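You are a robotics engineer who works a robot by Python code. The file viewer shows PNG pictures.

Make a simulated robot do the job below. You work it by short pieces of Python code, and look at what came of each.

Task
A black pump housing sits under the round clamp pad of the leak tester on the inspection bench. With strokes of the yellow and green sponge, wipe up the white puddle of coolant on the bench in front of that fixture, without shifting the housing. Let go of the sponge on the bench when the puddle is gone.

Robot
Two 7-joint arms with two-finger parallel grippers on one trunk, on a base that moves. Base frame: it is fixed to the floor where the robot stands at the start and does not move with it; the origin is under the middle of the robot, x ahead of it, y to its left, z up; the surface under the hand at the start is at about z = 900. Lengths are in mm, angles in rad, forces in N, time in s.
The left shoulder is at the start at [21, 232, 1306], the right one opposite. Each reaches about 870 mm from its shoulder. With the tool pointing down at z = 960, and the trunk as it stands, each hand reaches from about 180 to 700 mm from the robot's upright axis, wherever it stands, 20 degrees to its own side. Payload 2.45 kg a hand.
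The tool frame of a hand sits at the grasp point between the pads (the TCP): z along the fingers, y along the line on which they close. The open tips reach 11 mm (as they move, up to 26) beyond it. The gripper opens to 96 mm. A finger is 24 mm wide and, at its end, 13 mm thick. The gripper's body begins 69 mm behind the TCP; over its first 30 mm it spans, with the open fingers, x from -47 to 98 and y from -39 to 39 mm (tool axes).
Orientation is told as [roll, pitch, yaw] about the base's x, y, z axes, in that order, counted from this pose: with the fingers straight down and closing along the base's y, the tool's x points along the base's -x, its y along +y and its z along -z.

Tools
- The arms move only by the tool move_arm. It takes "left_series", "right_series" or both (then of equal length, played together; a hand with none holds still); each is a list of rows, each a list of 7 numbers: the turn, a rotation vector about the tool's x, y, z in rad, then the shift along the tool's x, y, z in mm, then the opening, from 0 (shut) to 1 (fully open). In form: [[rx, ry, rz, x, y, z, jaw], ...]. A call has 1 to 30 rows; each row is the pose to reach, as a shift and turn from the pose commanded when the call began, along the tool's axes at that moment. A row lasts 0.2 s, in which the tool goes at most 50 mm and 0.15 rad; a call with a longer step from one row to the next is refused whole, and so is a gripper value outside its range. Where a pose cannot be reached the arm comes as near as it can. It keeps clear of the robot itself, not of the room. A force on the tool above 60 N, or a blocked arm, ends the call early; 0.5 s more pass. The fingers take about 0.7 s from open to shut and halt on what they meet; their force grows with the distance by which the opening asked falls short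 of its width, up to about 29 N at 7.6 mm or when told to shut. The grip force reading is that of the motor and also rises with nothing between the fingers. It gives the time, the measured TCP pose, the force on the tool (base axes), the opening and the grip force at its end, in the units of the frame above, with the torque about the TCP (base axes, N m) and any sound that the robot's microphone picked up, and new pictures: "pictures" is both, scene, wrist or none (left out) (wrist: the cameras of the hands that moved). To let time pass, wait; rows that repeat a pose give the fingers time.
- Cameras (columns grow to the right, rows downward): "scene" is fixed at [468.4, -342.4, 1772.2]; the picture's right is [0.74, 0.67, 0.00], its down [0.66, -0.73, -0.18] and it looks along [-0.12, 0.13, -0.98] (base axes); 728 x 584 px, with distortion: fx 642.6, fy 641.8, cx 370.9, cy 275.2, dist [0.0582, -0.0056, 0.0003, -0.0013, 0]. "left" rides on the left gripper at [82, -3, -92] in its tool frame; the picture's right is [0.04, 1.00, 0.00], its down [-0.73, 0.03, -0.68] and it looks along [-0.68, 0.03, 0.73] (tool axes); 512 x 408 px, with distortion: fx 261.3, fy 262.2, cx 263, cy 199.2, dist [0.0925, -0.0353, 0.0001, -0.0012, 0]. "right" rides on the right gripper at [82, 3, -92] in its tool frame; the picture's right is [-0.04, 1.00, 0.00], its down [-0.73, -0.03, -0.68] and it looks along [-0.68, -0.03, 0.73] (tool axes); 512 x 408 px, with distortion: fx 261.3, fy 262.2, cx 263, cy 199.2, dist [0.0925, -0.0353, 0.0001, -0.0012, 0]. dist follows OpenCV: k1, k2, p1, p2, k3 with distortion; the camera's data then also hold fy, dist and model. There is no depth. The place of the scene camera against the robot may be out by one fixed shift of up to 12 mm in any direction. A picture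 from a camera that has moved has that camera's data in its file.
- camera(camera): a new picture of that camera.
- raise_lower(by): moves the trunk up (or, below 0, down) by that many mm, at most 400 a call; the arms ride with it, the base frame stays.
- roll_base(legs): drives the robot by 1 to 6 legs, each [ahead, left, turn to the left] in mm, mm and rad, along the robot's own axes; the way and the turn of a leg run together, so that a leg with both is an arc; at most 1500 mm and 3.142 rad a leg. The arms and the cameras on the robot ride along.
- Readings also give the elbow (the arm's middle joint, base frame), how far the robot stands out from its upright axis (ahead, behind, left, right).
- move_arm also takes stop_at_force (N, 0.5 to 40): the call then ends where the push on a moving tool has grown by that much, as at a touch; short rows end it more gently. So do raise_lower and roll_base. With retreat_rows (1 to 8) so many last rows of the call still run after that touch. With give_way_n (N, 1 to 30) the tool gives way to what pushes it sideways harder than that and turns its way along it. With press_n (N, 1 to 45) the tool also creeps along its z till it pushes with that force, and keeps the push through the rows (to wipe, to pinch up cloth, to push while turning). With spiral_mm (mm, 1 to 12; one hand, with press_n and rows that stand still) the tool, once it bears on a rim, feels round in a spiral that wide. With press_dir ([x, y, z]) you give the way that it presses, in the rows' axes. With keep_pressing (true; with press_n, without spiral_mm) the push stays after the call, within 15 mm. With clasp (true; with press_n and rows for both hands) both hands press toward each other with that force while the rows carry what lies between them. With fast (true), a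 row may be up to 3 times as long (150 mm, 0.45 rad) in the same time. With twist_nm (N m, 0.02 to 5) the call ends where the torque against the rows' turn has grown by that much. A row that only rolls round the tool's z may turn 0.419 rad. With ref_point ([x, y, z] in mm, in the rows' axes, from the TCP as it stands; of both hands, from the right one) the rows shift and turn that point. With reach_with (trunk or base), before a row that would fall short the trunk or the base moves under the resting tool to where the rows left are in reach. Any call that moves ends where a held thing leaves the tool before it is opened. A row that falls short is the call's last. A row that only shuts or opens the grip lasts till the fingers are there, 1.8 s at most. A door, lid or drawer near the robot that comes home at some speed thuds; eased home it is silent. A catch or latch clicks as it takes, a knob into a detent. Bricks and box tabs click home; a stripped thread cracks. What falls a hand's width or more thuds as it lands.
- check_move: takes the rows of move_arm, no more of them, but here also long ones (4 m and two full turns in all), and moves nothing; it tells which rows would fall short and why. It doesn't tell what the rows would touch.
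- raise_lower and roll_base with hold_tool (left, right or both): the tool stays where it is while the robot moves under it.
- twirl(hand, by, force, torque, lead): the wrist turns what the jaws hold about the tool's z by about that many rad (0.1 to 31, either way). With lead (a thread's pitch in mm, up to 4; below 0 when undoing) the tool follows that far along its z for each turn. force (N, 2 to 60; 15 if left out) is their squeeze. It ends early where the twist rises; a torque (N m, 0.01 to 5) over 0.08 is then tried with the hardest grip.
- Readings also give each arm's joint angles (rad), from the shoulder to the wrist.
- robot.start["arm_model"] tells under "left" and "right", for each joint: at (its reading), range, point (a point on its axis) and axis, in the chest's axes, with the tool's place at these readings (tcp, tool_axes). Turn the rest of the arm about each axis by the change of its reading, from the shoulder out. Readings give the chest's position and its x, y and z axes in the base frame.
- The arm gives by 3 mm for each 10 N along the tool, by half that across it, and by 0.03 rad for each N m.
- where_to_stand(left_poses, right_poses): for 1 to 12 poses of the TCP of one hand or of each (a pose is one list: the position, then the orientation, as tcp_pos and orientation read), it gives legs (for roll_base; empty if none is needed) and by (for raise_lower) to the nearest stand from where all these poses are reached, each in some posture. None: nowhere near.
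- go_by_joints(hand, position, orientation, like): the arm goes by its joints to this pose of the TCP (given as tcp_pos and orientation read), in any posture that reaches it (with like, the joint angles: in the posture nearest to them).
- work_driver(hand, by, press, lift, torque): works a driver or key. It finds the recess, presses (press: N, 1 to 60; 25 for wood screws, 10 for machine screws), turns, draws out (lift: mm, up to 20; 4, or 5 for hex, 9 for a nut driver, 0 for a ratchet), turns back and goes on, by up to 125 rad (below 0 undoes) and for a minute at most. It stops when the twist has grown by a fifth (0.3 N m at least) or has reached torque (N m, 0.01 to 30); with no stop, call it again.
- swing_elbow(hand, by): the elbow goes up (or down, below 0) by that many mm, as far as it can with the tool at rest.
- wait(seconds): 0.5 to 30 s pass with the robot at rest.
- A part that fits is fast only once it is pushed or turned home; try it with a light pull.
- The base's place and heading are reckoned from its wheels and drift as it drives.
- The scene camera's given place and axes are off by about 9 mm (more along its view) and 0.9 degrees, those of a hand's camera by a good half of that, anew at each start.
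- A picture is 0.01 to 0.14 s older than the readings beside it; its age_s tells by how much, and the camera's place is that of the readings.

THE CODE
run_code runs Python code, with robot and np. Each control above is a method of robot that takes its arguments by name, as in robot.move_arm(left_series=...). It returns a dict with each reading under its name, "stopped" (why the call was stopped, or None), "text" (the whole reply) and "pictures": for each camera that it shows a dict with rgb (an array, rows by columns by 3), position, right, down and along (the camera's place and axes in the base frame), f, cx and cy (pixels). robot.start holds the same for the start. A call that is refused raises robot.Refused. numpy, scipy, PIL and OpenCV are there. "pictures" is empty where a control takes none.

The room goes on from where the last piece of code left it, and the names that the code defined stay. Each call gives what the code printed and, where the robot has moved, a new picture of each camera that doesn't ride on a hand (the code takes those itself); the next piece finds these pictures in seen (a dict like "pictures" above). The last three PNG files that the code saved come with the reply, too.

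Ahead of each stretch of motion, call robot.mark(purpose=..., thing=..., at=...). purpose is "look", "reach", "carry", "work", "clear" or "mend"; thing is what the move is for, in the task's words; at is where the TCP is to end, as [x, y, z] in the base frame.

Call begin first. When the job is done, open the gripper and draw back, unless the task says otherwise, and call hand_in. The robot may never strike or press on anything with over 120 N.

Request:
begin()

```text
The code runs in /workdir/runs/start0.
time: 0.0
left_tcp_pos: [517.1, -49.9, 1110.1]
left_orientation: [0.003, 0.002, 0.001]
left_ft_force: [-0.4, -0.4, -0.5]
left_torque: [0.01, 0.01, 0.0]
left_finger_gap: 96.2
left_grip_force: 0.0
left_joint angles: [1.199, -0.038, -0.935, 1.281, 0.963, -2.018, 1.051]
left_elbow: [345.8, 195.4, 1198.8]
right_tcp_pos: [358.6, -380.0, 1116.7]
right_orientation: [0.002, 0.001, -0.001]
right_ft_force: [-0.4, 0.1, -0.7]
right_torque: [-0.04, 0.0, -0.01]
right_finger_gap: 96.1
right_grip_force: 0.2
right_joint angles: [-0.401, 1.981, 0.262, 2.166, -1.346, 1.223, -2.45]
right_elbow: [104.7, -543.7, 1425.5]
trunk travel left (down, up): [-473.0, 94.0]
robot x, y, heading: [1.7, 0.8, -0.004]
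stands out: [569.0, 277.0, 294.0, 629.0]
chest position: [5.8, -4.2, 1305.7]
chest axes: [[1.0, 0.0, -0.0076], [0.0, 1.0, 0.0029], [0.0076, -0.0029, 1.0]]
at 0 s; pictures: scene
```

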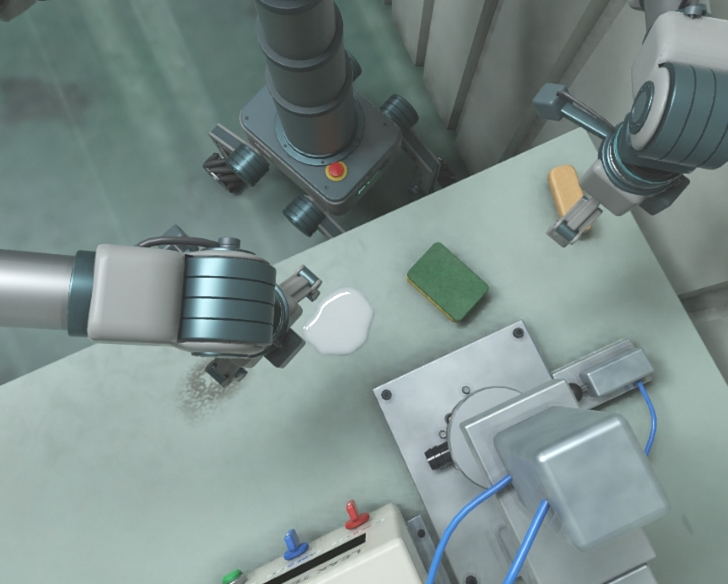

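```python
from PIL import Image
import cv2
print(robot.start.keys())
for k,v in robot.start.items():
    if k not in('pictures','arm_model','text'): print(k,v)
P={}
for c in ['scene','left','right']:
    r=robot.camera(camera=c)
    p=r['pictures'][c]; P[c]=p
    print(c,{k:v for k,v in p.items() if k!='rgb'})
    im=Image.fromarray(p['rgb']); im.resize((im.width*2,im.height*2),Image.LANCZOS).save(f'{c}0.png')
```

```text
dict_keys(['stopped', 'text', 'time', 'left_tcp_pos', 'left_orientation', 'left_ft_force', 'left_torque', 'left_finger_gap', 'left_grip_force', 'left_joint angles', 'left_elbow', 'right_tcp_pos', 'right_orientation', 'right_ft_force', 'right_torque', 'right_finger_gap', 'right_grip_force', 'right_joint angles', 'right_elbow', 'trunk travel left (down, up)', 'robot x, y, heading', 'stands out', 'chest position', 'chest axes', 'pictures', 'arm_model'])
stopped None
time 0.0
left_tcp_pos [517.1, -49.9, 1110.1]
left_orientation [0.003, 0.002, 0.001]
left_ft_force [-0.4, -0.4, -0.5]
left_torque [0.01, 0.01, 0.0]
left_finger_gap 96.2
left_grip_force 0.0
left_joint angles [1.199, -0.038, -0.935, 1.281, 0.963, -2.018, 1.051]
left_elbow [345.8, 195.4, 1198.8]
right_tcp_pos [358.6, -380.0, 1116.7]
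right_orientation [0.002, 0.001, -0.001]
right_ft_force [-0.4, 0.1, -0.7]
right_torque [-0.04, 0.0, -0.01]
right_finger_gap 96.1
right_grip_force 0.2
right_joint angles [-0.401, 1.981, 0.262, 2.166, -1.346, 1.223, -2.45]
right_elbow [104.7, -543.7, 1425.5]
trunk travel left (down, up) [-473.0, 94.0]
robot x, y, heading [1.7, 0.8, -0.004]
stands out [569.0, 277.0, 294.0, 629.0]
chest position [5.8, -4.2, 1305.7]
chest axes [[1.0, 0.0, -0.0076], [0.0, 1.0, 0.0029], [0.0076, -0.0029, 1.0]]
scene {'position': array([ 468.4, -342.4, 1772.2]), 'right': array([0.7417, 0.6707, 0.    ]), 'down': array([ 0.6596, -0.7293, -0.1817]), 'along': array([-0.1219,  0.1347, -0.9834]), 'f': 642.6, 'cx': 370.9, 'cy': 275.2, 'fy': 641.8, 'dist': array([ 0.0582, -0.0056,  0.0003, -0.0013,  0.    ]), 'model': 'radial', 'age_s': 0.068}
left {'position': array([ 435.3,  -53.5, 1201.4]), 'right': array([-0.0395,  0.9992,  0.0013]), 'down': array([0.7345, 0.0282, 0.6781]), 'along': array([ 0.6775,  0.0277, -0.735 ]), 'f': 261.3, 'cx': 263.0, 'cy': 199.2, 'fy': 262.2, 'dist': array([ 0.0925, -0.0353,  0.0001, -0.0012,  0.    ]), 'model': 'radial', 'age_s': 0.019}
right {'position': array([ 277.9, -374.9, 1209.1]), 'right': array([0.0388, 0.9992, 0.001 ]), 'down': array([ 0.7342, -0.0292,  0.6783]), 'along': array([ 0.6778, -0.0255, -0.7349]), 'f': 261.3, 'cx': 263.0, 'cy': 199.2, 'fy': 262.2, 'dist': array([ 0.0925, -0.0353,  0.0001, -0.0012,  0.    ]), 'model': 'radial', 'age_s': 0.015}
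at 0 s; pictures: scene0.png, left0.png, right0.png
```

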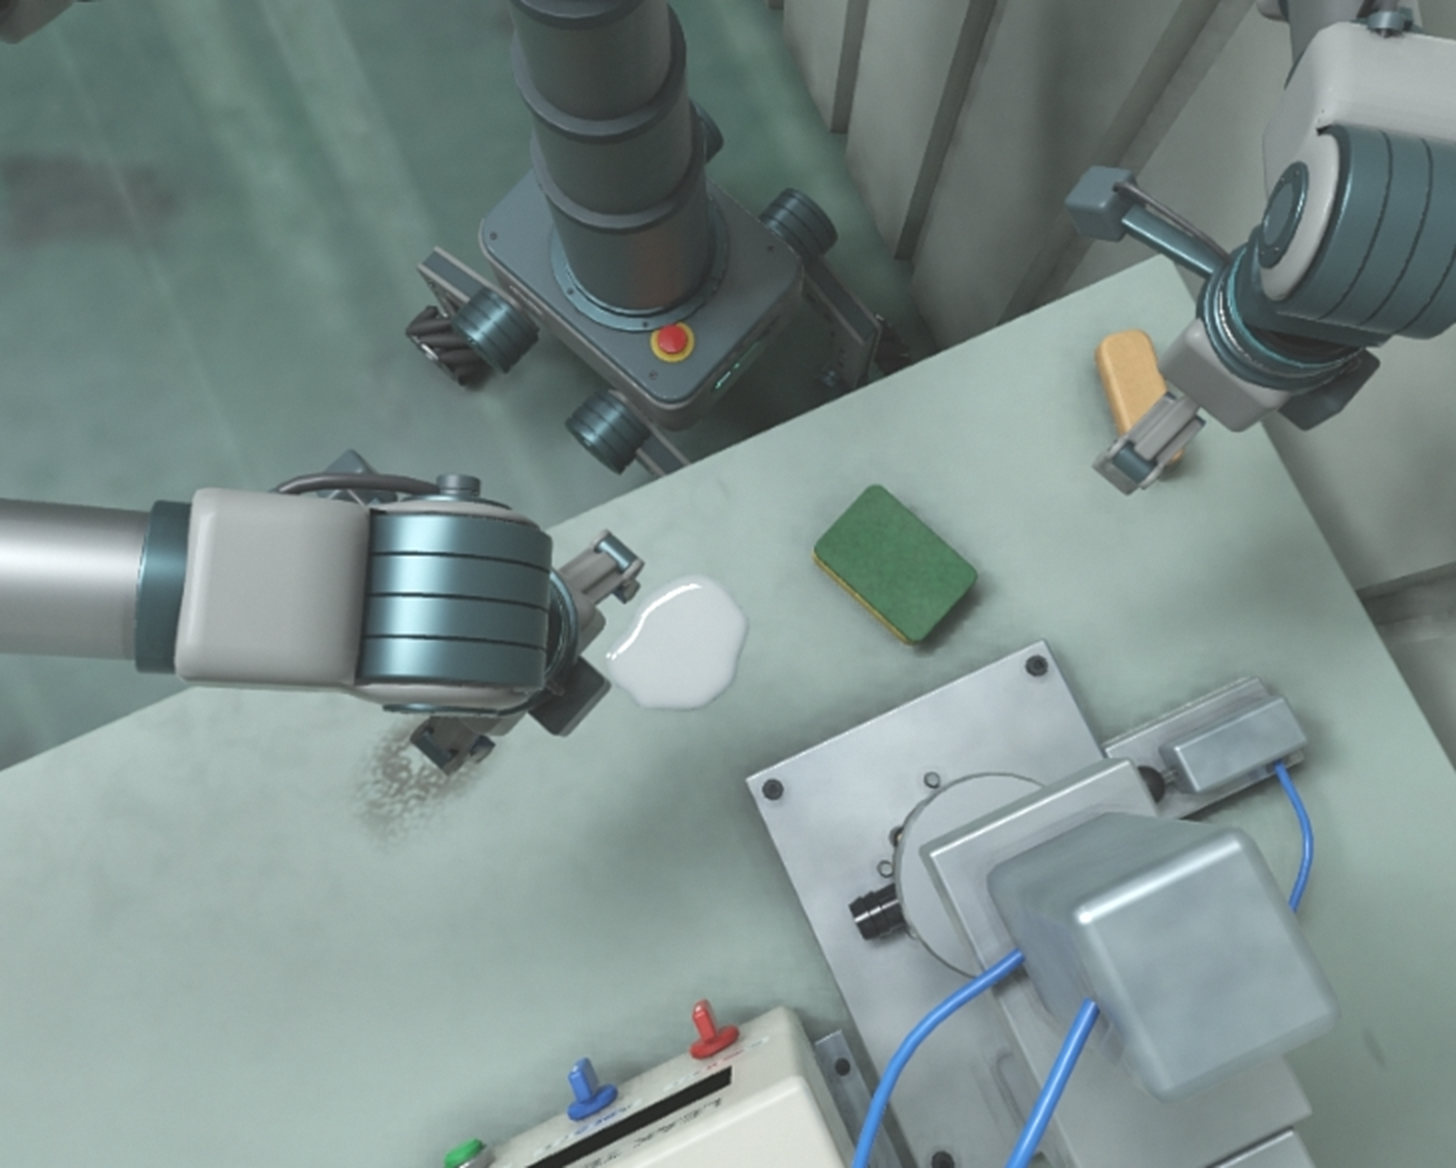

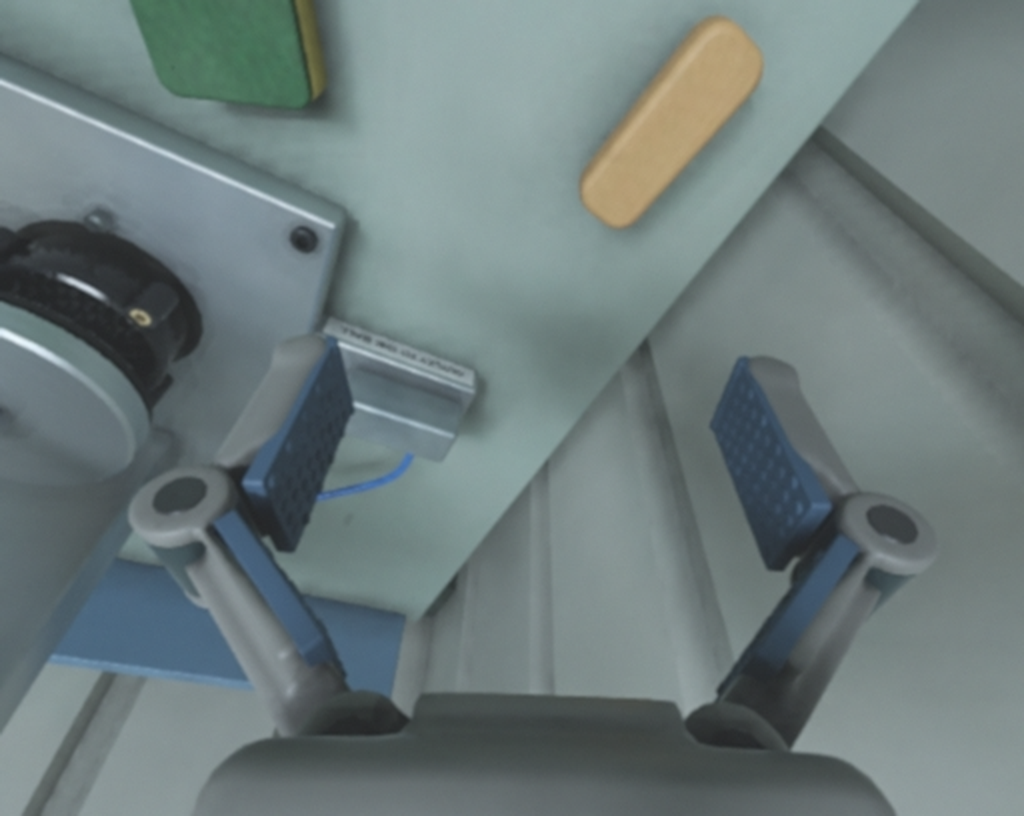

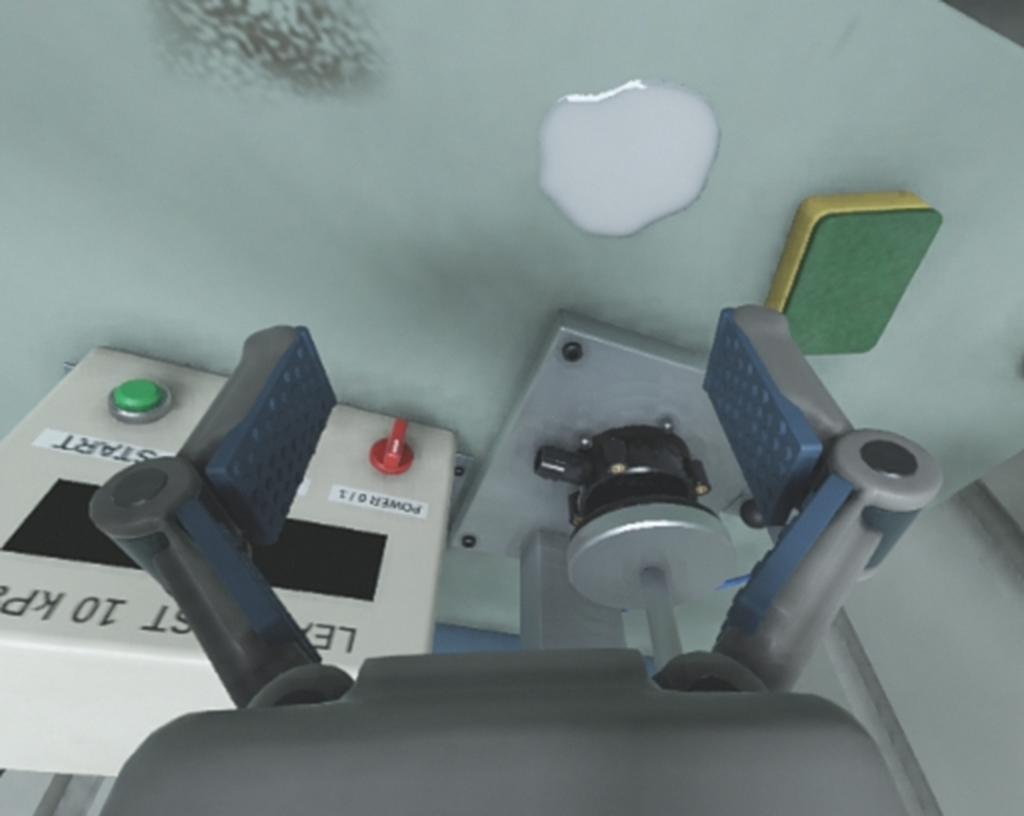

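```python
def ray(p,u,v):
    K=np.array([[p['f'],0,p['cx']],[0,p['fy'],p['cy']],[0,0,1]])
    xy=cv2.undistortPoints(np.array([[[u,v]]],float),K,np.array(p['dist'],float))[0,0]
    d=xy[0]*p['right']+xy[1]*p['down']+p['along']
    return np.array(p['position'],float),d/np.linalg.norm(d)
def onz(p,u,v,z):
    o,d=ray(p,u,v); return o+d*(z-o[2])/d[2]
def proj(p,X):
    X=np.atleast_2d(np.array(X,float))-p['position']
    c=np.stack([X@p['right'],X@p['down'],X@p['along']],1)
    K=np.array([[p['f'],0,p['cx']],[0,p['fy'],p['cy']],[0,0,1]])
    return cv2.projectPoints(c,np.zeros(3),np.zeros(3),K,np.array(p['dist'],float))[0][:,0]
def tri(*obs):
    A=np.zeros((3,3));b=np.zeros(3);R=[]
    for p,u,v in obs:
        o,d=ray(p,u,v);M=np.eye(3)-np.outer(d,d);A+=M;b+=M@o;R.append((o,M))
    X=np.linalg.solve(A,b)
    return X.round(1),[round(np.linalg.norm(M@(X-o)),1) for o,M in R]
def crop(p,box,s,name):
    im=Image.fromarray(p['rgb']).crop(box); im.resize((im.width*s,im.height*s),Image.BICUBIC).save(name)
S,L,Rr=P['scene'],P['left'],P['right']
print('bolt L',tri((S,1036/2,665/2),(L,303/2,239/2)))
print('bolt R',tri((S,772/2,790/2),(Rr,572/2,351/2)))
print('red',tri((S,712/2,1041/2),(Rr,391/2,457/2)))
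print('puddle',tri((S,680/2,644/2),(Rr,627/2,155/2)))
crop(S,(280,220,520,380),5,'a.png')
crop(Rr,(250,20,490,200),5,'b.png')
crop(L,(0,0,240,160),5,'c.png')
```

```text
bolt L (array([ 557.4, -158.8,  955.8]), [np.float64(2.7), np.float64(2.7)])
bolt R (array([ 484.4, -341.7,  940.6]), [np.float64(11.3), np.float64(11.3)])
red (array([ 551.1, -470.1,  969.4]), [np.float64(8.2), np.float64(8.2)])
puddle (array([ 376.7, -311.5,  906.9]), [np.float64(12.3), np.float64(12.3)])
at 0 s; pictures: a.png, b.png, c.png
```

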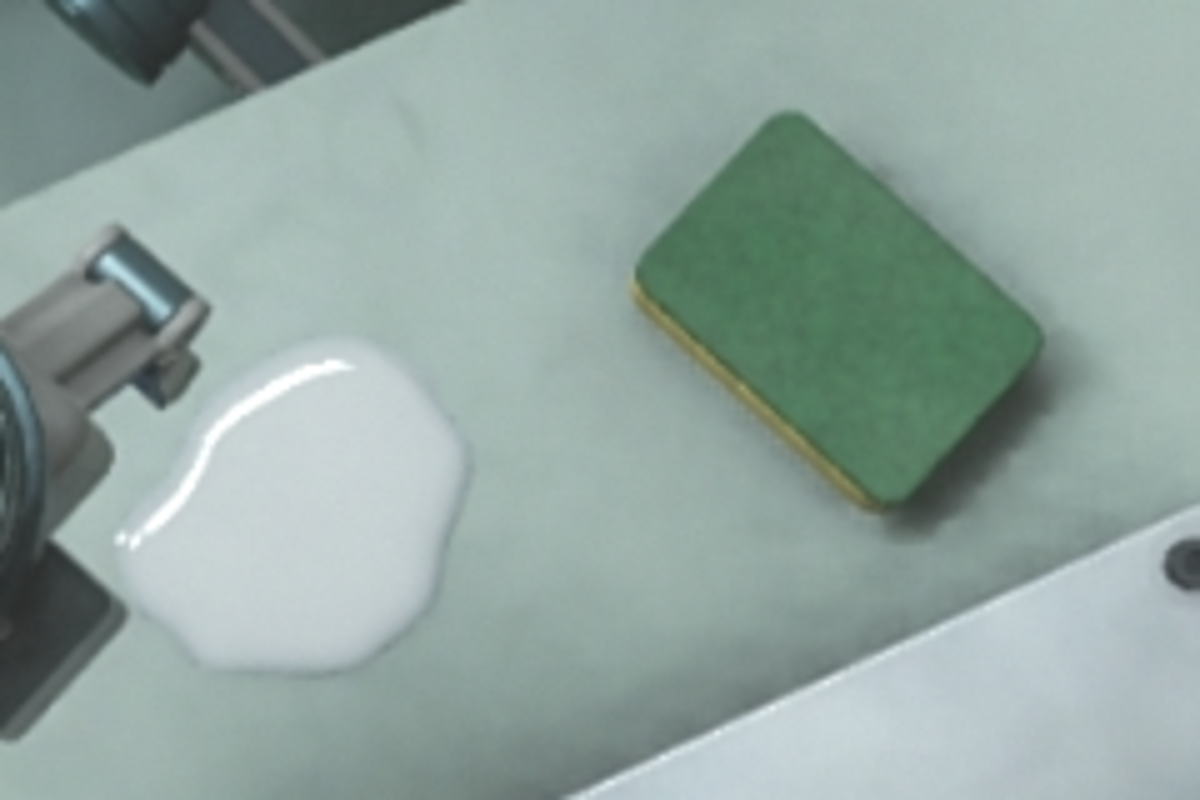

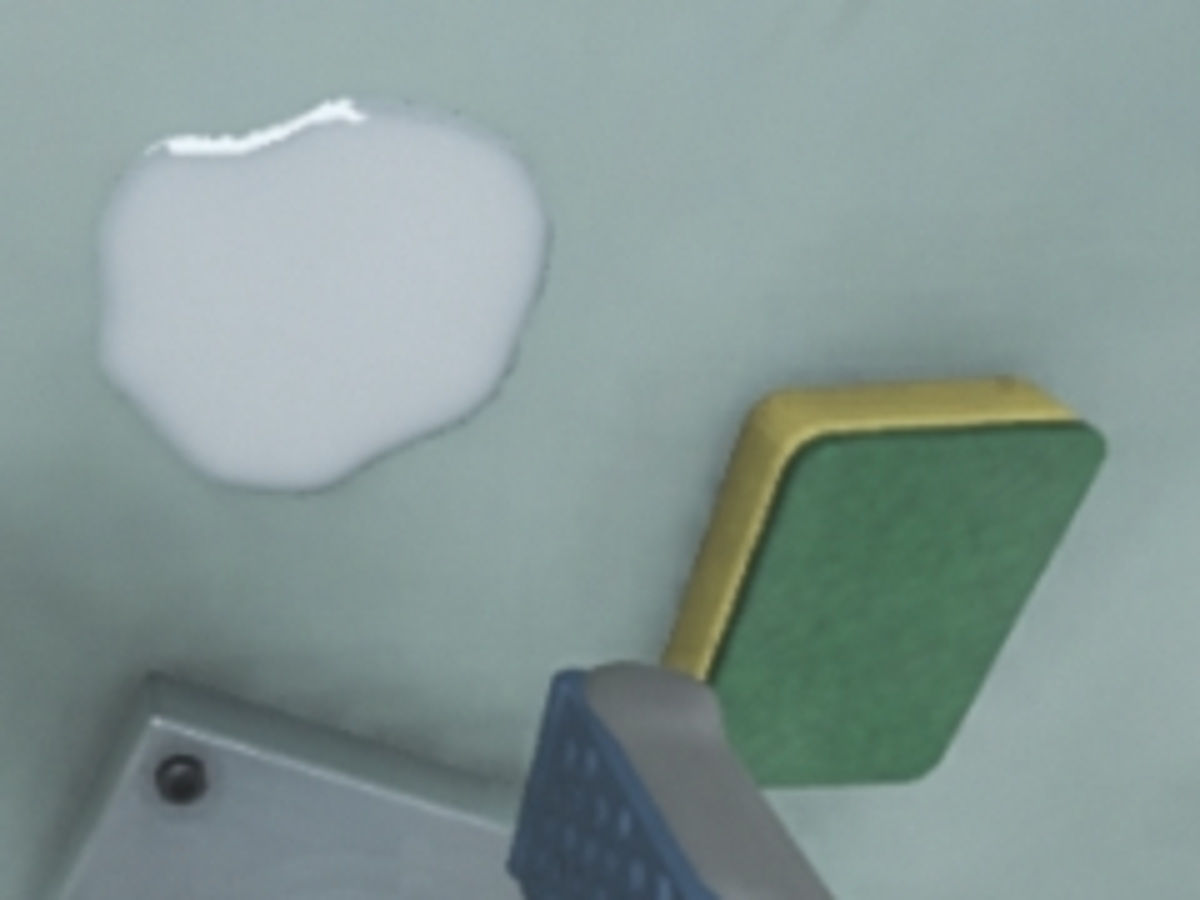

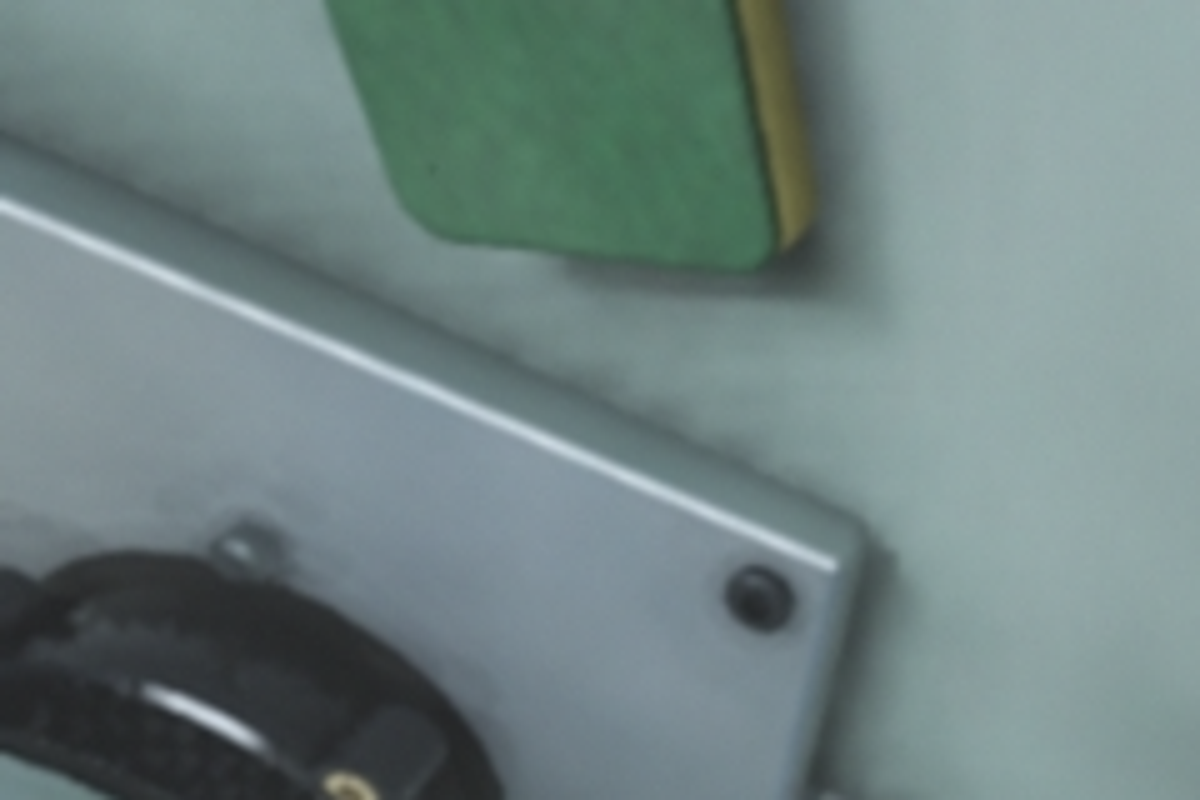

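```python
cS=lambda x,y:(280+x/5-0.4,220+y/5-0.4)
cR=lambda x,y:(250+x/5-0.4,20+y/5-0.4)
cL=lambda x,y:(x/5-0.4,y/5-0.4)
print('far-left corner',tri((Rr,*cR(930,781)),(L,*cL(781,273))))
for z in (900,920,930,940):
    print('z',z)
    print(' R',[onz(Rr,*cR(*c),z)[:2].round(0) for c in [(797,437),(1122,420),(930,781)]])
    print(' L',[onz(L,*cL(*c),z)[:2].round(0) for c in [(412,238),(781,273),(735,0),(325,0)]])
    print(' S',[onz(S,*cS(*c),z)[:2].round(0) for c in [(626,275),(789,98),(1056,337),(888,516)]])
    print(' Rbottom',[onz(Rr,*cR(*c),z)[:2].round(0) for c in [(755,392),(1035,374),(662,660)]])
for z in (900,):
    print('puddle R',[onz(Rr,*cR(*c),z)[:2].round(0) for c in [(100,260),(150,148),(340,98),(500,135),(552,235),(500,395),(300,492),(200,475),(100,360)]])
    print('puddle S',[onz(S,*cS(*c),z)[:2].round(0) for c in [(115,545),(230,385),(340,338),(468,455),(435,600),(340,672),(200,665)]])
    print('plate R',onz(Rr,*cR(150,672),z),onz(Rr,*cR(520,790),z))
    print('plate L',onz(L,*cL(865,520),z),onz(L,*cL(0,132),z))
    print('bench edge S',[onz(S,u/2,v/2,z)[:2].round(0) for u,v in [(0,772),(560,522),(880,378),(1165,255),(1456,760)]])
    print('bench edge R',[onz(Rr,u/2,v/2,z)[:2].round(0) for u,v in [(942,0),(1024,47)]])
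    print('stain R',[onz(Rr,u/2,v/2,z)[:2].round(0) for u,v in [(380,60),(270,30),(320,95)]])
```

```text
far-left corner (array([ 511.1, -150.7,  921.2]), [np.float64(1.0), np.float64(1.0)])
z 900
 R [array([ 421., -206.]), array([ 422., -134.]), array([ 527., -134.])]
 L [array([ 516., -229.]), array([ 518., -159.]), array([ 475., -156.]), array([ 479., -228.])]
 S [array([ 394., -191.]), array([ 395., -123.]), array([ 494., -125.]), array([ 492., -193.])]
 Rbottom [array([ 410., -220.]), array([ 410., -159.]), array([ 482., -221.])]
z 920
 R [array([ 412., -217.]), array([ 413., -150.]), array([ 511., -150.])]
 L [array([ 511., -217.]), array([ 512., -152.]), array([ 472., -149.]), array([ 476., -216.])]
 S [array([ 396., -194.]), array([ 396., -128.]), array([ 493., -130.]), array([ 491., -196.])]
 Rbottom [array([ 401., -230.]), array([ 401., -173.]), array([ 469., -231.])]
z 930
 R [array([ 407., -223.]), array([ 408., -157.]), array([ 503., -157.])]
 L [array([ 508., -211.]), array([ 510., -148.]), array([ 471., -146.]), array([ 475., -210.])]
 S [array([ 397., -196.]), array([ 397., -130.]), array([ 493., -132.]), array([ 491., -198.])]
 Rbottom [array([ 397., -235.]), array([ 397., -180.]), array([ 462., -236.])]
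z 940
 R [array([ 403., -228.]), array([ 403., -165.]), array([ 495., -165.])]
 L [array([ 506., -206.]), array([ 507., -145.]), array([ 470., -142.]), array([ 473., -205.])]
 S [array([ 398., -198.]), array([ 398., -133.]), array([ 492., -135.]), array([ 491., -200.])]
 Rbottom [array([ 393., -240.]), array([ 393., -187.]), array([ 455., -241.])]
puddle R [array([ 374., -371.]), array([ 353., -360.]), array([ 346., -322.]), array([ 354., -288.]), array([ 374., -274.]), array([ 407., -278.]), array([ 429., -322.]), array([ 423., -347.]), array([ 395., -371.])]
puddle S [array([ 341., -340.]), array([ 334., -287.]), array([ 348., -257.]), array([ 396., -257.]), array([ 416., -293.]), array([ 410., -324.]), array([ 380., -348.])]
plate R [ 479.04059894 -359.34215291  900.        ] [ 524.91868319 -249.67471983  900.        ]
plate L [ 567.43354795 -152.35544306  900.        ] [ 502.53332059 -297.2034728   900.        ]
bench edge S [array([  99., -658.]), array([ 254., -292.]), array([350., -65.]), array([441., 140.]), array([804., -11.])]
bench edge R [array([ 323., -185.]), array([ 344., -137.])]
stain R [array([ 334., -449.]), array([ 321., -498.]), array([ 348., -483.])]
at 0 s; pictures: none, as the robot has not moved
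```

```python
from scipy.spatial.transform import Rotation as Rot
import json
print(robot.start['arm_model'])
R0=np.diag([-1.,1,-1])
def Rof(o): return Rot.from_euler('xyz',o).as_matrix()@R0
cmd={'right':[np.array(robot.start['right_tcp_pos']),Rof([0,0,0])],'left':[np.array(robot.start['left_tcp_pos']),Rof([0,0,0])]}
def rows(hand,poses):
    p0,Rc=cmd[hand]; out=[]
    for p,o,j in poses:
        rv=Rot.from_matrix(Rc.T@Rof(o)).as_rotvec()
        out.append([float(x) for x in [*rv,*(Rc.T@(np.array(p,float)-p0)),j]])
    return out
r=robot.check_move(right_series=rows('right',[([410,-280,1070],[0,0,0],1),([461,-184,1000],[0,0,0],1),([461,-184,928],[0,0,0],1),([440,-230,935],[0,0,-.4],.6),([350,-410,928],[0,0,-.4],.6)]))
print(r['text'])
# fixture
print('pad centre L/R', tri((L,0/2,410/2),(Rr,653/2,572/2)))
for z in (1050,1100,1150,1200,1250,1300,1350):
    a=onz(S,925/2,850/2,z);b=onz(S,1080/2,912/2,z); n=np.array([.92,-.391,0])
    print(z,'beam corner',a.round(0),round(a@n),'cyl top corner',b.round(0),round(b@n))
```

```text
{'left': {'at': [1.19834, -0.03822, -0.9355, 1.28107, 0.9629, -2.0176, 1.05034], 'range': [[-1.15192, 2.96706], [-0.40143, 2.56563], [-2.56563, 2.56563], [0.03491, 2.51327], [-2.86234, 2.86234], [-2.00713, 2.00713], [-3.00197, 3.00197]], 'point': [[15.4, 165.3, 0.8], [15.4, 236.2, 0.6], [111.3, 232.2, -36.5], [340.9, 198.3, -105.8], [411.4, 125.0, -76.6], [507.1, -43.1, 18.3], [507.6, -43.3, -36.7]], 'axis': [[0.0, -1.0, 0.0029], [0.3607, 0.0027, 0.9327], [-0.932, 0.0394, 0.3603], [-0.3115, -0.5952, -0.7407], [-0.4439, 0.7804, -0.4404], [-0.8676, -0.4972, -0.0066], [-0.0103, 0.0047, 0.9999]], 'slides': [False, False, False, False, False, False, False], 'tcp': [509.2, -44.0, -188.3], 'tool_axes': [[-0.9999, 0.0, -0.0103], [0.0001, 1.0, -0.0047],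 [0.0103, -0.0047, -0.9999]]}, 'right': {'at': [-0.40073, 1.98077, 0.2618, 2.1656, -1.346, 1.22348, -2.44974], 'range': [[-1.15192, 2.96706], [-0.40143, 2.56563], [-2.56563, 2.56563], [0.03491, 2.51327], [-2.86234, 2.86234], [-2.00713, 2.00713], [-3.00197, 3.00197]], 'point': [[15.4, -157.6, 1.7], [15.3, -228.5, 1.9], [31.2, -322.9, 40.1], [98.1, -539.8, 124.3], [192.5, -500.5, 96.9], [349.2, -371.5, 24.6], [349.8, -371.8, -30.4]], 'axis': [[0.0, -1.0, 0.0029], [-0.9222, 0.0012, 0.3867], [0.1541, -0.916, 0.3703], [0.1039, 0.3877, 0.9159], [0.7274, 0.5984, -0.3358], [-0.6381, 0.7699, -0.0101], [0.0102, -0.0047, -0.9999]], 'slides': [False, False, False, False, False, False, False], 'tcp': [351.3, -372.5, -182.0], 'tool_axes': [[-0.9999, -0.0002, -0.0102], [-0.0002, 1.0, -0.0047], [0.0102, -0.0047, -0.9999]]}}
right hand would fall short: row 2, 3, 4 (row 2: joint 1, 2 at its end (1 is at the shoulder); short by 19.0 mm and 0.0 rad; another posture of the arm reaches the last pose; with reach_with the robot looks for a place from which the rows are in reach)
pad centre L/R (array([ 628.6, -296.8, 1012.8]), [np.float64(1.9), np.float64(1.9)])
1050 beam corner [ 565. -300. 1050.] 637 cyl top corner [ 647. -268. 1050.] 700
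1100 beam corner [ 558. -303. 1100.] 632 cyl top corner [ 635. -273. 1100.] 691
1150 beam corner [ 551. -306. 1150.] 627 cyl top corner [ 623. -279. 1150.] 682
1200 beam corner [ 545. -309. 1200.] 622 cyl top corner [ 610. -284. 1200.] 672
1250 beam corner [ 538. -312. 1250.] 617 cyl top corner [ 598. -289. 1250.] 663
1300 beam corner [ 531. -315. 1300.] 612 cyl top corner [ 585. -294. 1300.] 653
1350 beam corner [ 525. -318. 1350.] 607 cyl top corner [ 573. -299. 1350.] 644
at 0 s; pictures: scene
```

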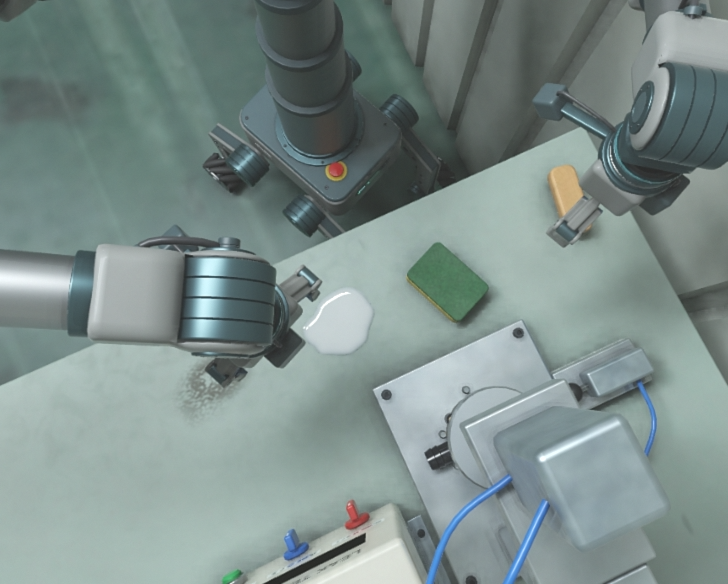

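```python
def line(a,b,n,oa=(0,0,0),ob=(0,0,0),ja=1,jb=1):
    a,b,oa,ob=map(lambda x:np.array(x,float),(a,b,oa,ob))
    return [(a+(b-a)*t,oa+(ob-oa)*t,ja+(jb-ja)*t) for t in np.linspace(0,1,n+1)[1:]]
pr=cmd['right'][0];pl=cmd['left'][0]
A=line(pr,[461,-184,1000],8)+line([461,-184,1000],[461,-184,928],3)
print('R alone',robot.check_move(right_series=rows('right',A))['text'])
B=line(pl,[450,80,1130],8)+line([450,80,1130],[450,80,1130],3)
print('R with L away',robot.check_move(right_series=rows('right',A),left_series=rows('left',B))['text'])
C=line(pl,[461,-184,1000],8)+line([461,-184,1000],[461,-184,928],3)
print('L alone',robot.check_move(left_series=rows('left',C))['text'])
C2=C+line([461,-184,928],[350,-410,928],8,ob=(0,0,-.4))
print('L alone wipe',robot.check_move(left_series=rows('left',C2))['text'])
print(robot.where_to_stand(right_poses=[[461,-184,928,0,0,0],[350,-410,928,0,0,-.4]])['text'])
print(robot.where_to_stand(left_poses=[[461,-184,928,0,0,0],[350,-410,928,0,0,-.4]])['text'])
```

```text
R alone right hand would fall short: row 8, 9, 10, 11 (row 8: joint 1, 2 at its end (1 is at the shoulder); short by 16.0 mm and 0.0 rad; another posture of the arm reaches the last pose; with reach_with the robot looks for a place from which the rows are in reach)
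R with L away right hand would fall short: row 8, 9, 10, 11 (row 8: joint 1, 2 at its end (1 is at the shoulder); short by 16.0 mm and 0.0 rad; another posture of the arm reaches the last pose; with reach_with the robot looks for a place from which the rows are in reach)
L alone every row is in reach
L alone wipe left hand would fall short: row 13, 14, 15, 16, 17, 18, 19 (row 13: joint 2 at its end (1 is at the shoulder); short by 32.0 mm and 0.052 rad; no clear posture reaches the last pose from here; it does with the base 0.0 mm ahead and -200.0 to the left; with reach_with the robot looks for a place from which the rows are in reach)
legs: []
by: 0.0
legs: [[75.0, -225.0, 0.0]]
by: 0.0
at 0 s; pictures: scene
```

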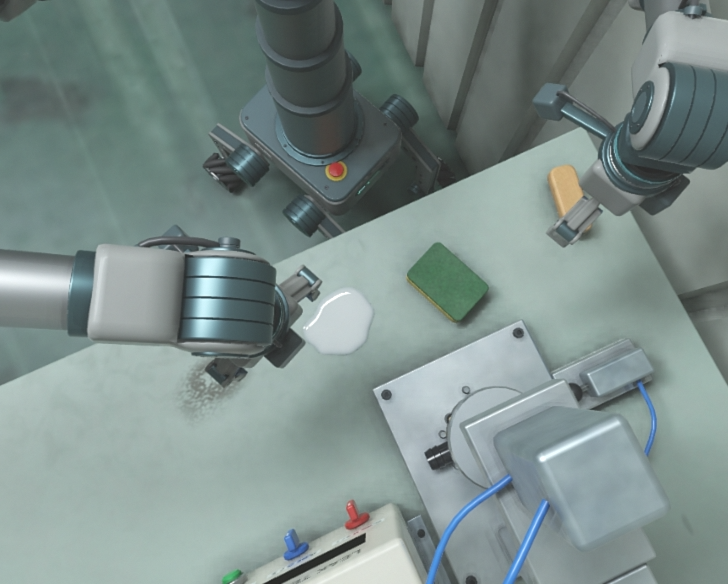

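```python
from scipy.optimize import least_squares
AM=robot.start['arm_model']
chest=np.array(robot.start['chest position']);CA=np.array(robot.start['chest axes']).T
def fk(hand,q,dz=0):
    m=AM[hand];R=np.eye(3);t=np.zeros(3);pts=[]
    for i in range(7):
        a=np.array(m['axis'][i]);a=a/np.linalg.norm(a);p=np.array(m['point'][i])
        pts.append(R@p+t)
        Ri=Rot.from_rotvec(a*(q[i]-m['at'][i])).as_matrix()
        t=R@(p-Ri@p)+t;R=R@Ri
    tcp=R@np.array(m['tcp'])+t;T=R@np.array(m['tool_axes']).T
    W=lambda x:CA@x+chest+[0,0,dz]
    return W(tcp),CA@T,[W(p) for p in pts]
q0=np.array(robot.start['right_joint angles'])
print(fk('right',q0)[0],fk('right',q0)[1].round(3),np.round(fk('right',q0)[2]))
rg=np.array(AM['right']['range'])
off=np.array(robot.start['right_tcp_pos'])-fk('right',q0)[0];print(off)
def ik(p,o,qi,ez=None,dz=0):
    Rt=Rof(o)
    def f(q):
        t,T,pts=fk('right',q,dz)
        r=[*(t+off-p),*(300*Rot.from_matrix(T@Rt.T).as_rotvec()),*(0.05*(q-qi))]
        if ez is not None:r.append(0.3*(pts[3][2]-ez))
        return r
    s=least_squares(f,np.clip(qi,rg[:,0]+1e-3,rg[:,1]-1e-3),bounds=(rg[:,0],rg[:,1]))
    return s.x,np.linalg.norm(s.fun[:6])
np.set_printoptions(suppress=True,linewidth=160)
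rng=np.random.default_rng(0)
for tgt in ([358.6,-380,1116.7],[461,-184,1010],[461,-184,928]):
  print(tgt)
  for ez in (1430,1380,1330,1280,1230,1180,1130):
    sols=[]
    for k in range(8):
        qi=q0 if k==0 else rng.uniform(rg[:,0],rg[:,1])
        q,e=ik(np.array(tgt),[0,0,0],qi,ez)
        el=fk('right',q)[2][3]
        if e<1 and abs(el[2]-ez)<5 and not any(np.abs(q-s).max()<.1 for s in sols):
            sols.append(q);print('  ',ez,q.round(2),el.round(0))
```

```text
[ 355.69137117 -375.98214265 1119.91562989] [[-1.    -0.001  0.003]
 [-0.001  1.    -0.002]
 [-0.003 -0.002 -1.   ]] [[  21. -162. 1307.]
 [  21. -233. 1307.]
 [  37. -327. 1345.]
 [ 105. -544. 1428.]
 [ 199. -505. 1400.]
 [ 355. -376. 1327.]
 [ 355. -376. 1272.]]
[ 2.90862883 -4.01785735 -3.21562989]
[358.6, -380, 1116.7]
   1430 [-0.4   1.99  0.25  2.16 -1.34  1.22 -2.45] [ 105. -543. 1430.]
   1380 [-0.58  1.84  0.53  2.16 -1.43  1.39 -2.42] [ 101. -560. 1380.]
   1380 [-0.58  1.84  0.53  2.16  1.72 -1.39  0.72] [ 101. -560. 1380.]
   1380 [ 2.52  1.32 -2.57  2.16  1.71 -1.41  0.73] [ 102. -561. 1375.]
   1330 [-1.15  1.73  1.18  2.16 -1.5   1.55 -2.4 ] [ 101. -567. 1330.]
   1330 [ 2.    1.41 -1.97  2.16  1.64 -1.55  0.74] [ 101. -567. 1330.]
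[461, -184, 1010]
   1430 [ 2.05  0.46 -2.51  1.84 -1.24  0.81 -2.1 ] [ 313. -370. 1430.]
   1430 [ 2.05  0.46 -2.51  1.84  1.9  -0.82  1.04] [ 313. -370. 1430.]
   1330 [ 1.7   0.7  -2.    1.84  1.58 -1.22  1.12] [ 300. -434. 1330.]
   1330 [ 1.7   0.7  -2.    1.84 -1.57  1.22 -2.03] [ 300. -434. 1330.]
   1280 [ 1.49  0.75 -1.72  1.84  1.46 -1.39  1.11] [ 292. -445. 1280.]
   1280 [ 1.49  0.75 -1.72  1.84 -1.68  1.39 -2.04] [ 292. -445. 1280.]
   1230 [ 1.27  0.75 -1.43  1.84 -1.8   1.56 -2.07] [ 282. -445. 1230.]
   1180 [ 1.06  0.71 -1.15  1.84  1.21 -1.73  1.03] [ 271. -434. 1180.]
   1180 [ 1.06  0.71 -1.15  1.84 -1.93  1.73 -2.12] [ 271. -434. 1180.]
   1130 [ 0.87  0.61 -0.89  1.84  1.06 -1.91  0.94] [ 258. -410. 1130.]
   1130 [ 0.87  0.61 -0.89  1.84 -2.08  1.9  -2.2 ] [ 258. -410. 1130.]
[461, -184, 928]
   1380 [ 1.88  0.39 -2.57  1.75  1.8  -0.68  1.09] [ 337. -349. 1379.]
   1380 [ 1.88  0.39 -2.57  1.75 -1.34  0.68 -2.05] [ 337. -349. 1379.]
   1330 [ 1.72  0.56 -2.29  1.75  1.59 -0.92  1.13] [ 324. -395. 1330.]
   1330 [ 1.72  0.56 -2.29  1.75 -1.55  0.92 -2.01] [ 324. -395. 1330.]
   1280 [ 1.53  0.66 -2.01  1.75  1.44 -1.12  1.12] [ 308. -422. 1280.]
   1230 [ 1.31  0.71 -1.71  1.75 -1.83  1.3  -2.06] [ 290. -434. 1230.]
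   1180 [ 1.09  0.71 -1.41  1.74 -1.96  1.47 -2.12] [ 271. -434. 1180.]
   1180 [ 1.09  0.71 -1.41  1.75  1.18 -1.47  1.02] [ 271. -434. 1180.]
   1130 [ 0.87  0.66 -1.11  1.74 -2.11  1.64 -2.2 ] [ 250. -420. 1130.]
   1130 [ 0.87  0.66 -1.11  1.75  1.04 -1.64  0.94] [ 250. -420. 1130.]
at 0 s; pictures: none, as the robot has not moved
```

```python
nv=np.array([.92,-.391,0]);uv=np.array([.391,.92,0])
ql=np.array(robot.start['left_joint angles']);tl,Tl,ptl=fk('left',ql)
print('left',np.round(ptl),tl.round(0))
def segd(a,b,c,d):
    A=np.linspace(a,b,20);B=np.linspace(c,d,20);return np.linalg.norm(A[:,None]-B[None],axis=2).min()
for tgt,ez in (([455,-190,1010],1330),([455,-190,1010],1280),([440,-200,1020],1300)):
    qg,e=ik(np.array(tgt),[0,0,0],np.array([1.49,.75,-1.72,1.84,-1.68,1.39,-2.04]),ez)
    print(tgt,qg.round(2),e)
    for t in np.linspace(0,1,11):
        q=q0+(qg-q0)*t;p,T,pts=fk('right',q)
        print('  ',p.round(0),'tilt',np.degrees(np.arccos(-T[2,2])).round(0),'wrist',pts[5].round(0),'elbow',pts[3].round(0),'n',(p@nv).round(0),(pts[5]@nv).round(0),'dL',segd(p,pts[5],tl,ptl[5]).round(0))
```

```text
left [[  21.  161. 1307.]
 [  21.  232. 1307.]
 [ 117.  228. 1269.]
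 [ 346.  194. 1198.]
 [ 417.  121. 1227.]
 [ 513.  -47. 1320.]
 [ 513.  -47. 1265.]] [ 514.  -47. 1114.]
[455, -190, 1010] [ 1.71  0.73 -2.    1.87 -1.58  1.22 -2.02] 4.306430998054144e-06
   [ 356. -376. 1120.] tilt 0.0 wrist [ 355. -376. 1327.] elbow [ 105. -544. 1428.] n 474.0 474.0 dL 365.0
   [ 348. -406. 1106.] tilt 4.0 wrist [ 342. -421. 1312.] elbow [  70. -562. 1397.] n 479.0 479.0 dL 395.0
   [ 344. -413. 1082.] tilt 10.0 wrist [ 334. -447. 1285.] elbow [  50. -573. 1356.] n 478.0 482.0 dL 405.0
   [ 347. -399. 1054.] tilt 15.0 wrist [ 336. -453. 1253.] elbow [  48. -576. 1312.] n 475.0 486.0 dL 394.0
   [ 357. -367. 1029.] tilt 21.0 wrist [ 349. -439. 1223.] elbow [  64. -573. 1272.] n 472.0 492.0 dL 366.0
   [ 372. -323. 1011.] tilt 24.0 wrist [ 369. -407. 1199.] elbow [  95. -563. 1242.] n 468.0 499.0 dL 326.0
   [ 387. -274. 1000.] tilt 26.0 wrist [ 393. -362. 1187.] elbow [ 137. -547. 1225.] n 463.0 503.0 dL 283.0
   [ 401. -229.  997.] tilt 24.0 wrist [ 415. -311. 1185.] elbow [ 184. -526. 1226.] n 458.0 503.0 dL 240.0
   [ 414. -195.  997.] tilt 19.0 wrist [ 432. -260. 1192.] elbow [ 229. -500. 1245.] n 457.0 499.0 dL 201.0
   [ 430. -180. 1001.] tilt 11.0 wrist [ 443. -217. 1204.] elbow [ 268. -472. 1281.] n 465.0 493.0 dL 170.0
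   [ 452. -186. 1013.] tilt 0.0 wrist [ 452. -186. 1220.] elbow [ 295. -440. 1330.] n 489.0 489.0 dL 152.0
[455, -190, 1010] [ 1.49  0.77 -1.72  1.87 -1.69  1.39 -2.03] 5.992257977289064e-07
   [ 356. -376. 1120.] tilt 0.0 wrist [ 355. -376. 1327.] elbow [ 105. -544. 1428.] n 474.0 474.0 dL 365.0
   [ 349. -407. 1108.] tilt 3.0 wrist [ 344. -418. 1314.] elbow [  72. -561. 1398.] n 480.0 480.0 dL 396.0
   [ 344. -420. 1086.] tilt 7.0 wrist [ 336. -445. 1291.] elbow [  53. -572. 1360.] n 481.0 483.0 dL 410.0
   [ 345. -413. 1060.] tilt 12.0 wrist [ 337. -454. 1263.] elbow [  48. -576. 1318.] n 479.0 488.0 dL 406.0
   [ 353. -390. 1035.] tilt 16.0 wrist [ 347. -445. 1234.] elbow [  60. -574. 1278.] n 477.0 494.0 dL 386.0
   [ 367. -354. 1015.] tilt 19.0 wrist [ 366. -420. 1210.] elbow [  85. -566. 1245.] n 476.0 501.0 dL 354.0
   [ 383. -311. 1002.] tilt 20.0 wrist [ 389. -382. 1196.] elbow [ 121. -552. 1223.] n 474.0 507.0 dL 314.0
   [ 400. -267.  996.] tilt 19.0 wrist [ 412. -334. 1191.] elbow [ 164. -532. 1214.] n 472.0 509.0 dL 270.0
   [ 416. -228.  996.] tilt 16.0 wrist [ 431. -282. 1195.] elbow [ 209. -509. 1222.] n 472.0 506.0 dL 225.0
   [ 433. -200. 1002.] tilt 9.0 wrist [ 444. -231. 1206.] elbow [ 251. -481. 1244.] n 476.0 499.0 dL 184.0
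   [ 452. -186. 1013.] tilt 0.0 wrist [ 452. -186. 1220.] elbow [ 286. -451. 1280.] n 489.0 489.0 dL 152.0
[440, -200, 1020] [ 1.58  0.82 -1.8   1.94 -1.65  1.36 -2.01] 1.9333901926540327e-06
   [ 356. -376. 1120.] tilt 0.0 wrist [ 355. -376. 1327.] elbow [ 105. -544. 1428.] n 474.0 474.0 dL 365.0
   [ 347. -406. 1108.] tilt 3.0 wrist [ 342. -416. 1315.] elbow [  72. -561. 1399.] n 478.0 478.0 dL 395.0
   [ 341. -416. 1088.] tilt 7.0 wrist [ 334. -442. 1293.] elbow [  52. -571. 1363.] n 477.0 480.0 dL 408.0
   [ 342. -408. 1064.] tilt 12.0 wrist [ 334. -449. 1266.] elbow [  47. -576. 1322.] n 474.0 483.0 dL 402.0
   [ 349. -383. 1040.] tilt 16.0 wrist [ 343. -440. 1239.] elbow [  58. -575. 1284.] n 471.0 488.0 dL 381.0
   [ 362. -346. 1022.] tilt 19.0 wrist [ 360. -414. 1217.] elbow [  83. -567. 1252.] n 468.0 493.0 dL 347.0
   [ 377. -304. 1011.] tilt 21.0 wrist [ 381. -376. 1204.] elbow [ 119. -555. 1232.] n 465.0 498.0 dL 308.0
   [ 391. -262. 1007.] tilt 20.0 wrist [ 402. -330. 1201.] elbow [ 161. -537. 1226.] n 462.0 499.0 dL 267.0
   [ 405. -226. 1008.] tilt 16.0 wrist [ 419. -281. 1206.] elbow [ 205. -515. 1236.] n 461.0 495.0 dL 227.0
   [ 419. -203. 1013.] tilt 9.0 wrist [ 430. -235. 1217.] elbow [ 246. -490. 1261.] n 465.0 487.0 dL 192.0
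   [ 437. -196. 1023.] tilt 0.0 wrist [ 437. -196. 1230.] elbow [ 278. -463. 1300.] n 479.0 479.0 dL 167.0
at 0 s; pictures: none, as the robot has not moved
```

```python
tgt=np.array([461,-184,1005.])
qg,e=ik(tgt,[0,0,0],np.array([1.49,.75,-1.72,1.84,-1.68,1.39,-2.04]),1290)
robot.mark(purpose='reach',thing='yellow and green sponge',at=[461,-184,930])
r=robot.go_by_joints(hand='right',position=tgt.tolist(),orientation=[0,0,0],like=qg.tolist())
print(r['text'])
cmd['right']=[tgt,Rof([0,0,0])]
R1=robot.camera(camera='right')['pictures']['right']
print({k:v for k,v in R1.items() if k!='rgb'})
crop(R1,(0,0,512,408),3,'r1.png')
```

```text
time: 4.6
left_tcp_pos: [517.1, -49.7, 1110.1]
left_orientation: [0.003, 0.002, 0.001]
left_ft_force: [-0.4, 0.0, 0.3]
left_torque: [-0.02, -0.03, 0.0]
left_finger_gap: 96.2
left_grip_force: 0.0
left_joint angles: [1.199, -0.042, -0.935, 1.281, 0.963, -2.021, 1.052]
left_elbow: [345.9, 196.7, 1199.5]
right_tcp_pos: [460.8, -184.8, 1004.6]
right_orientation: [0.005, -0.001, -0.002]
right_ft_force: [0.9, 0.3, -0.3]
right_torque: [0.02, 0.02, 0.02]
right_finger_gap: 96.1
right_grip_force: 0.0
right_joint angles: [1.511, 0.756, -1.756, 1.85, -1.684, 1.361, -2.03]
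right_elbow: [288.8, -446.2, 1282.0]
trunk travel left (down, up): [-473.0, 94.0]
robot x, y, heading: [1.7, 0.8, -0.004]
stands out: [569.0, 277.0, 295.0, 520.0]
chest position: [7.1, -2.6, 1304.8]
chest axes: [[1.0, 0.0001, -0.0084], [0.0, 1.0, 0.0019], [0.0084, -0.0019, 1.0]]
{'position': array([ 378.8, -181.4, 1097.2]), 'right': array([0.0415, 0.9991, 0.0044]), 'down': array([ 0.7333, -0.0335,  0.679 ]), 'along': array([ 0.6786, -0.025 , -0.7342]), 'f': 261.3, 'cx': 263.0, 'cy': 199.2, 'fy': 262.2, 'dist': array([ 0.0925, -0.0353,  0.0001, -0.0012,  0.    ]), 'model': 'radial', 'age_s': 0.017}
at 5 s; pictures: scene, r1.png
```

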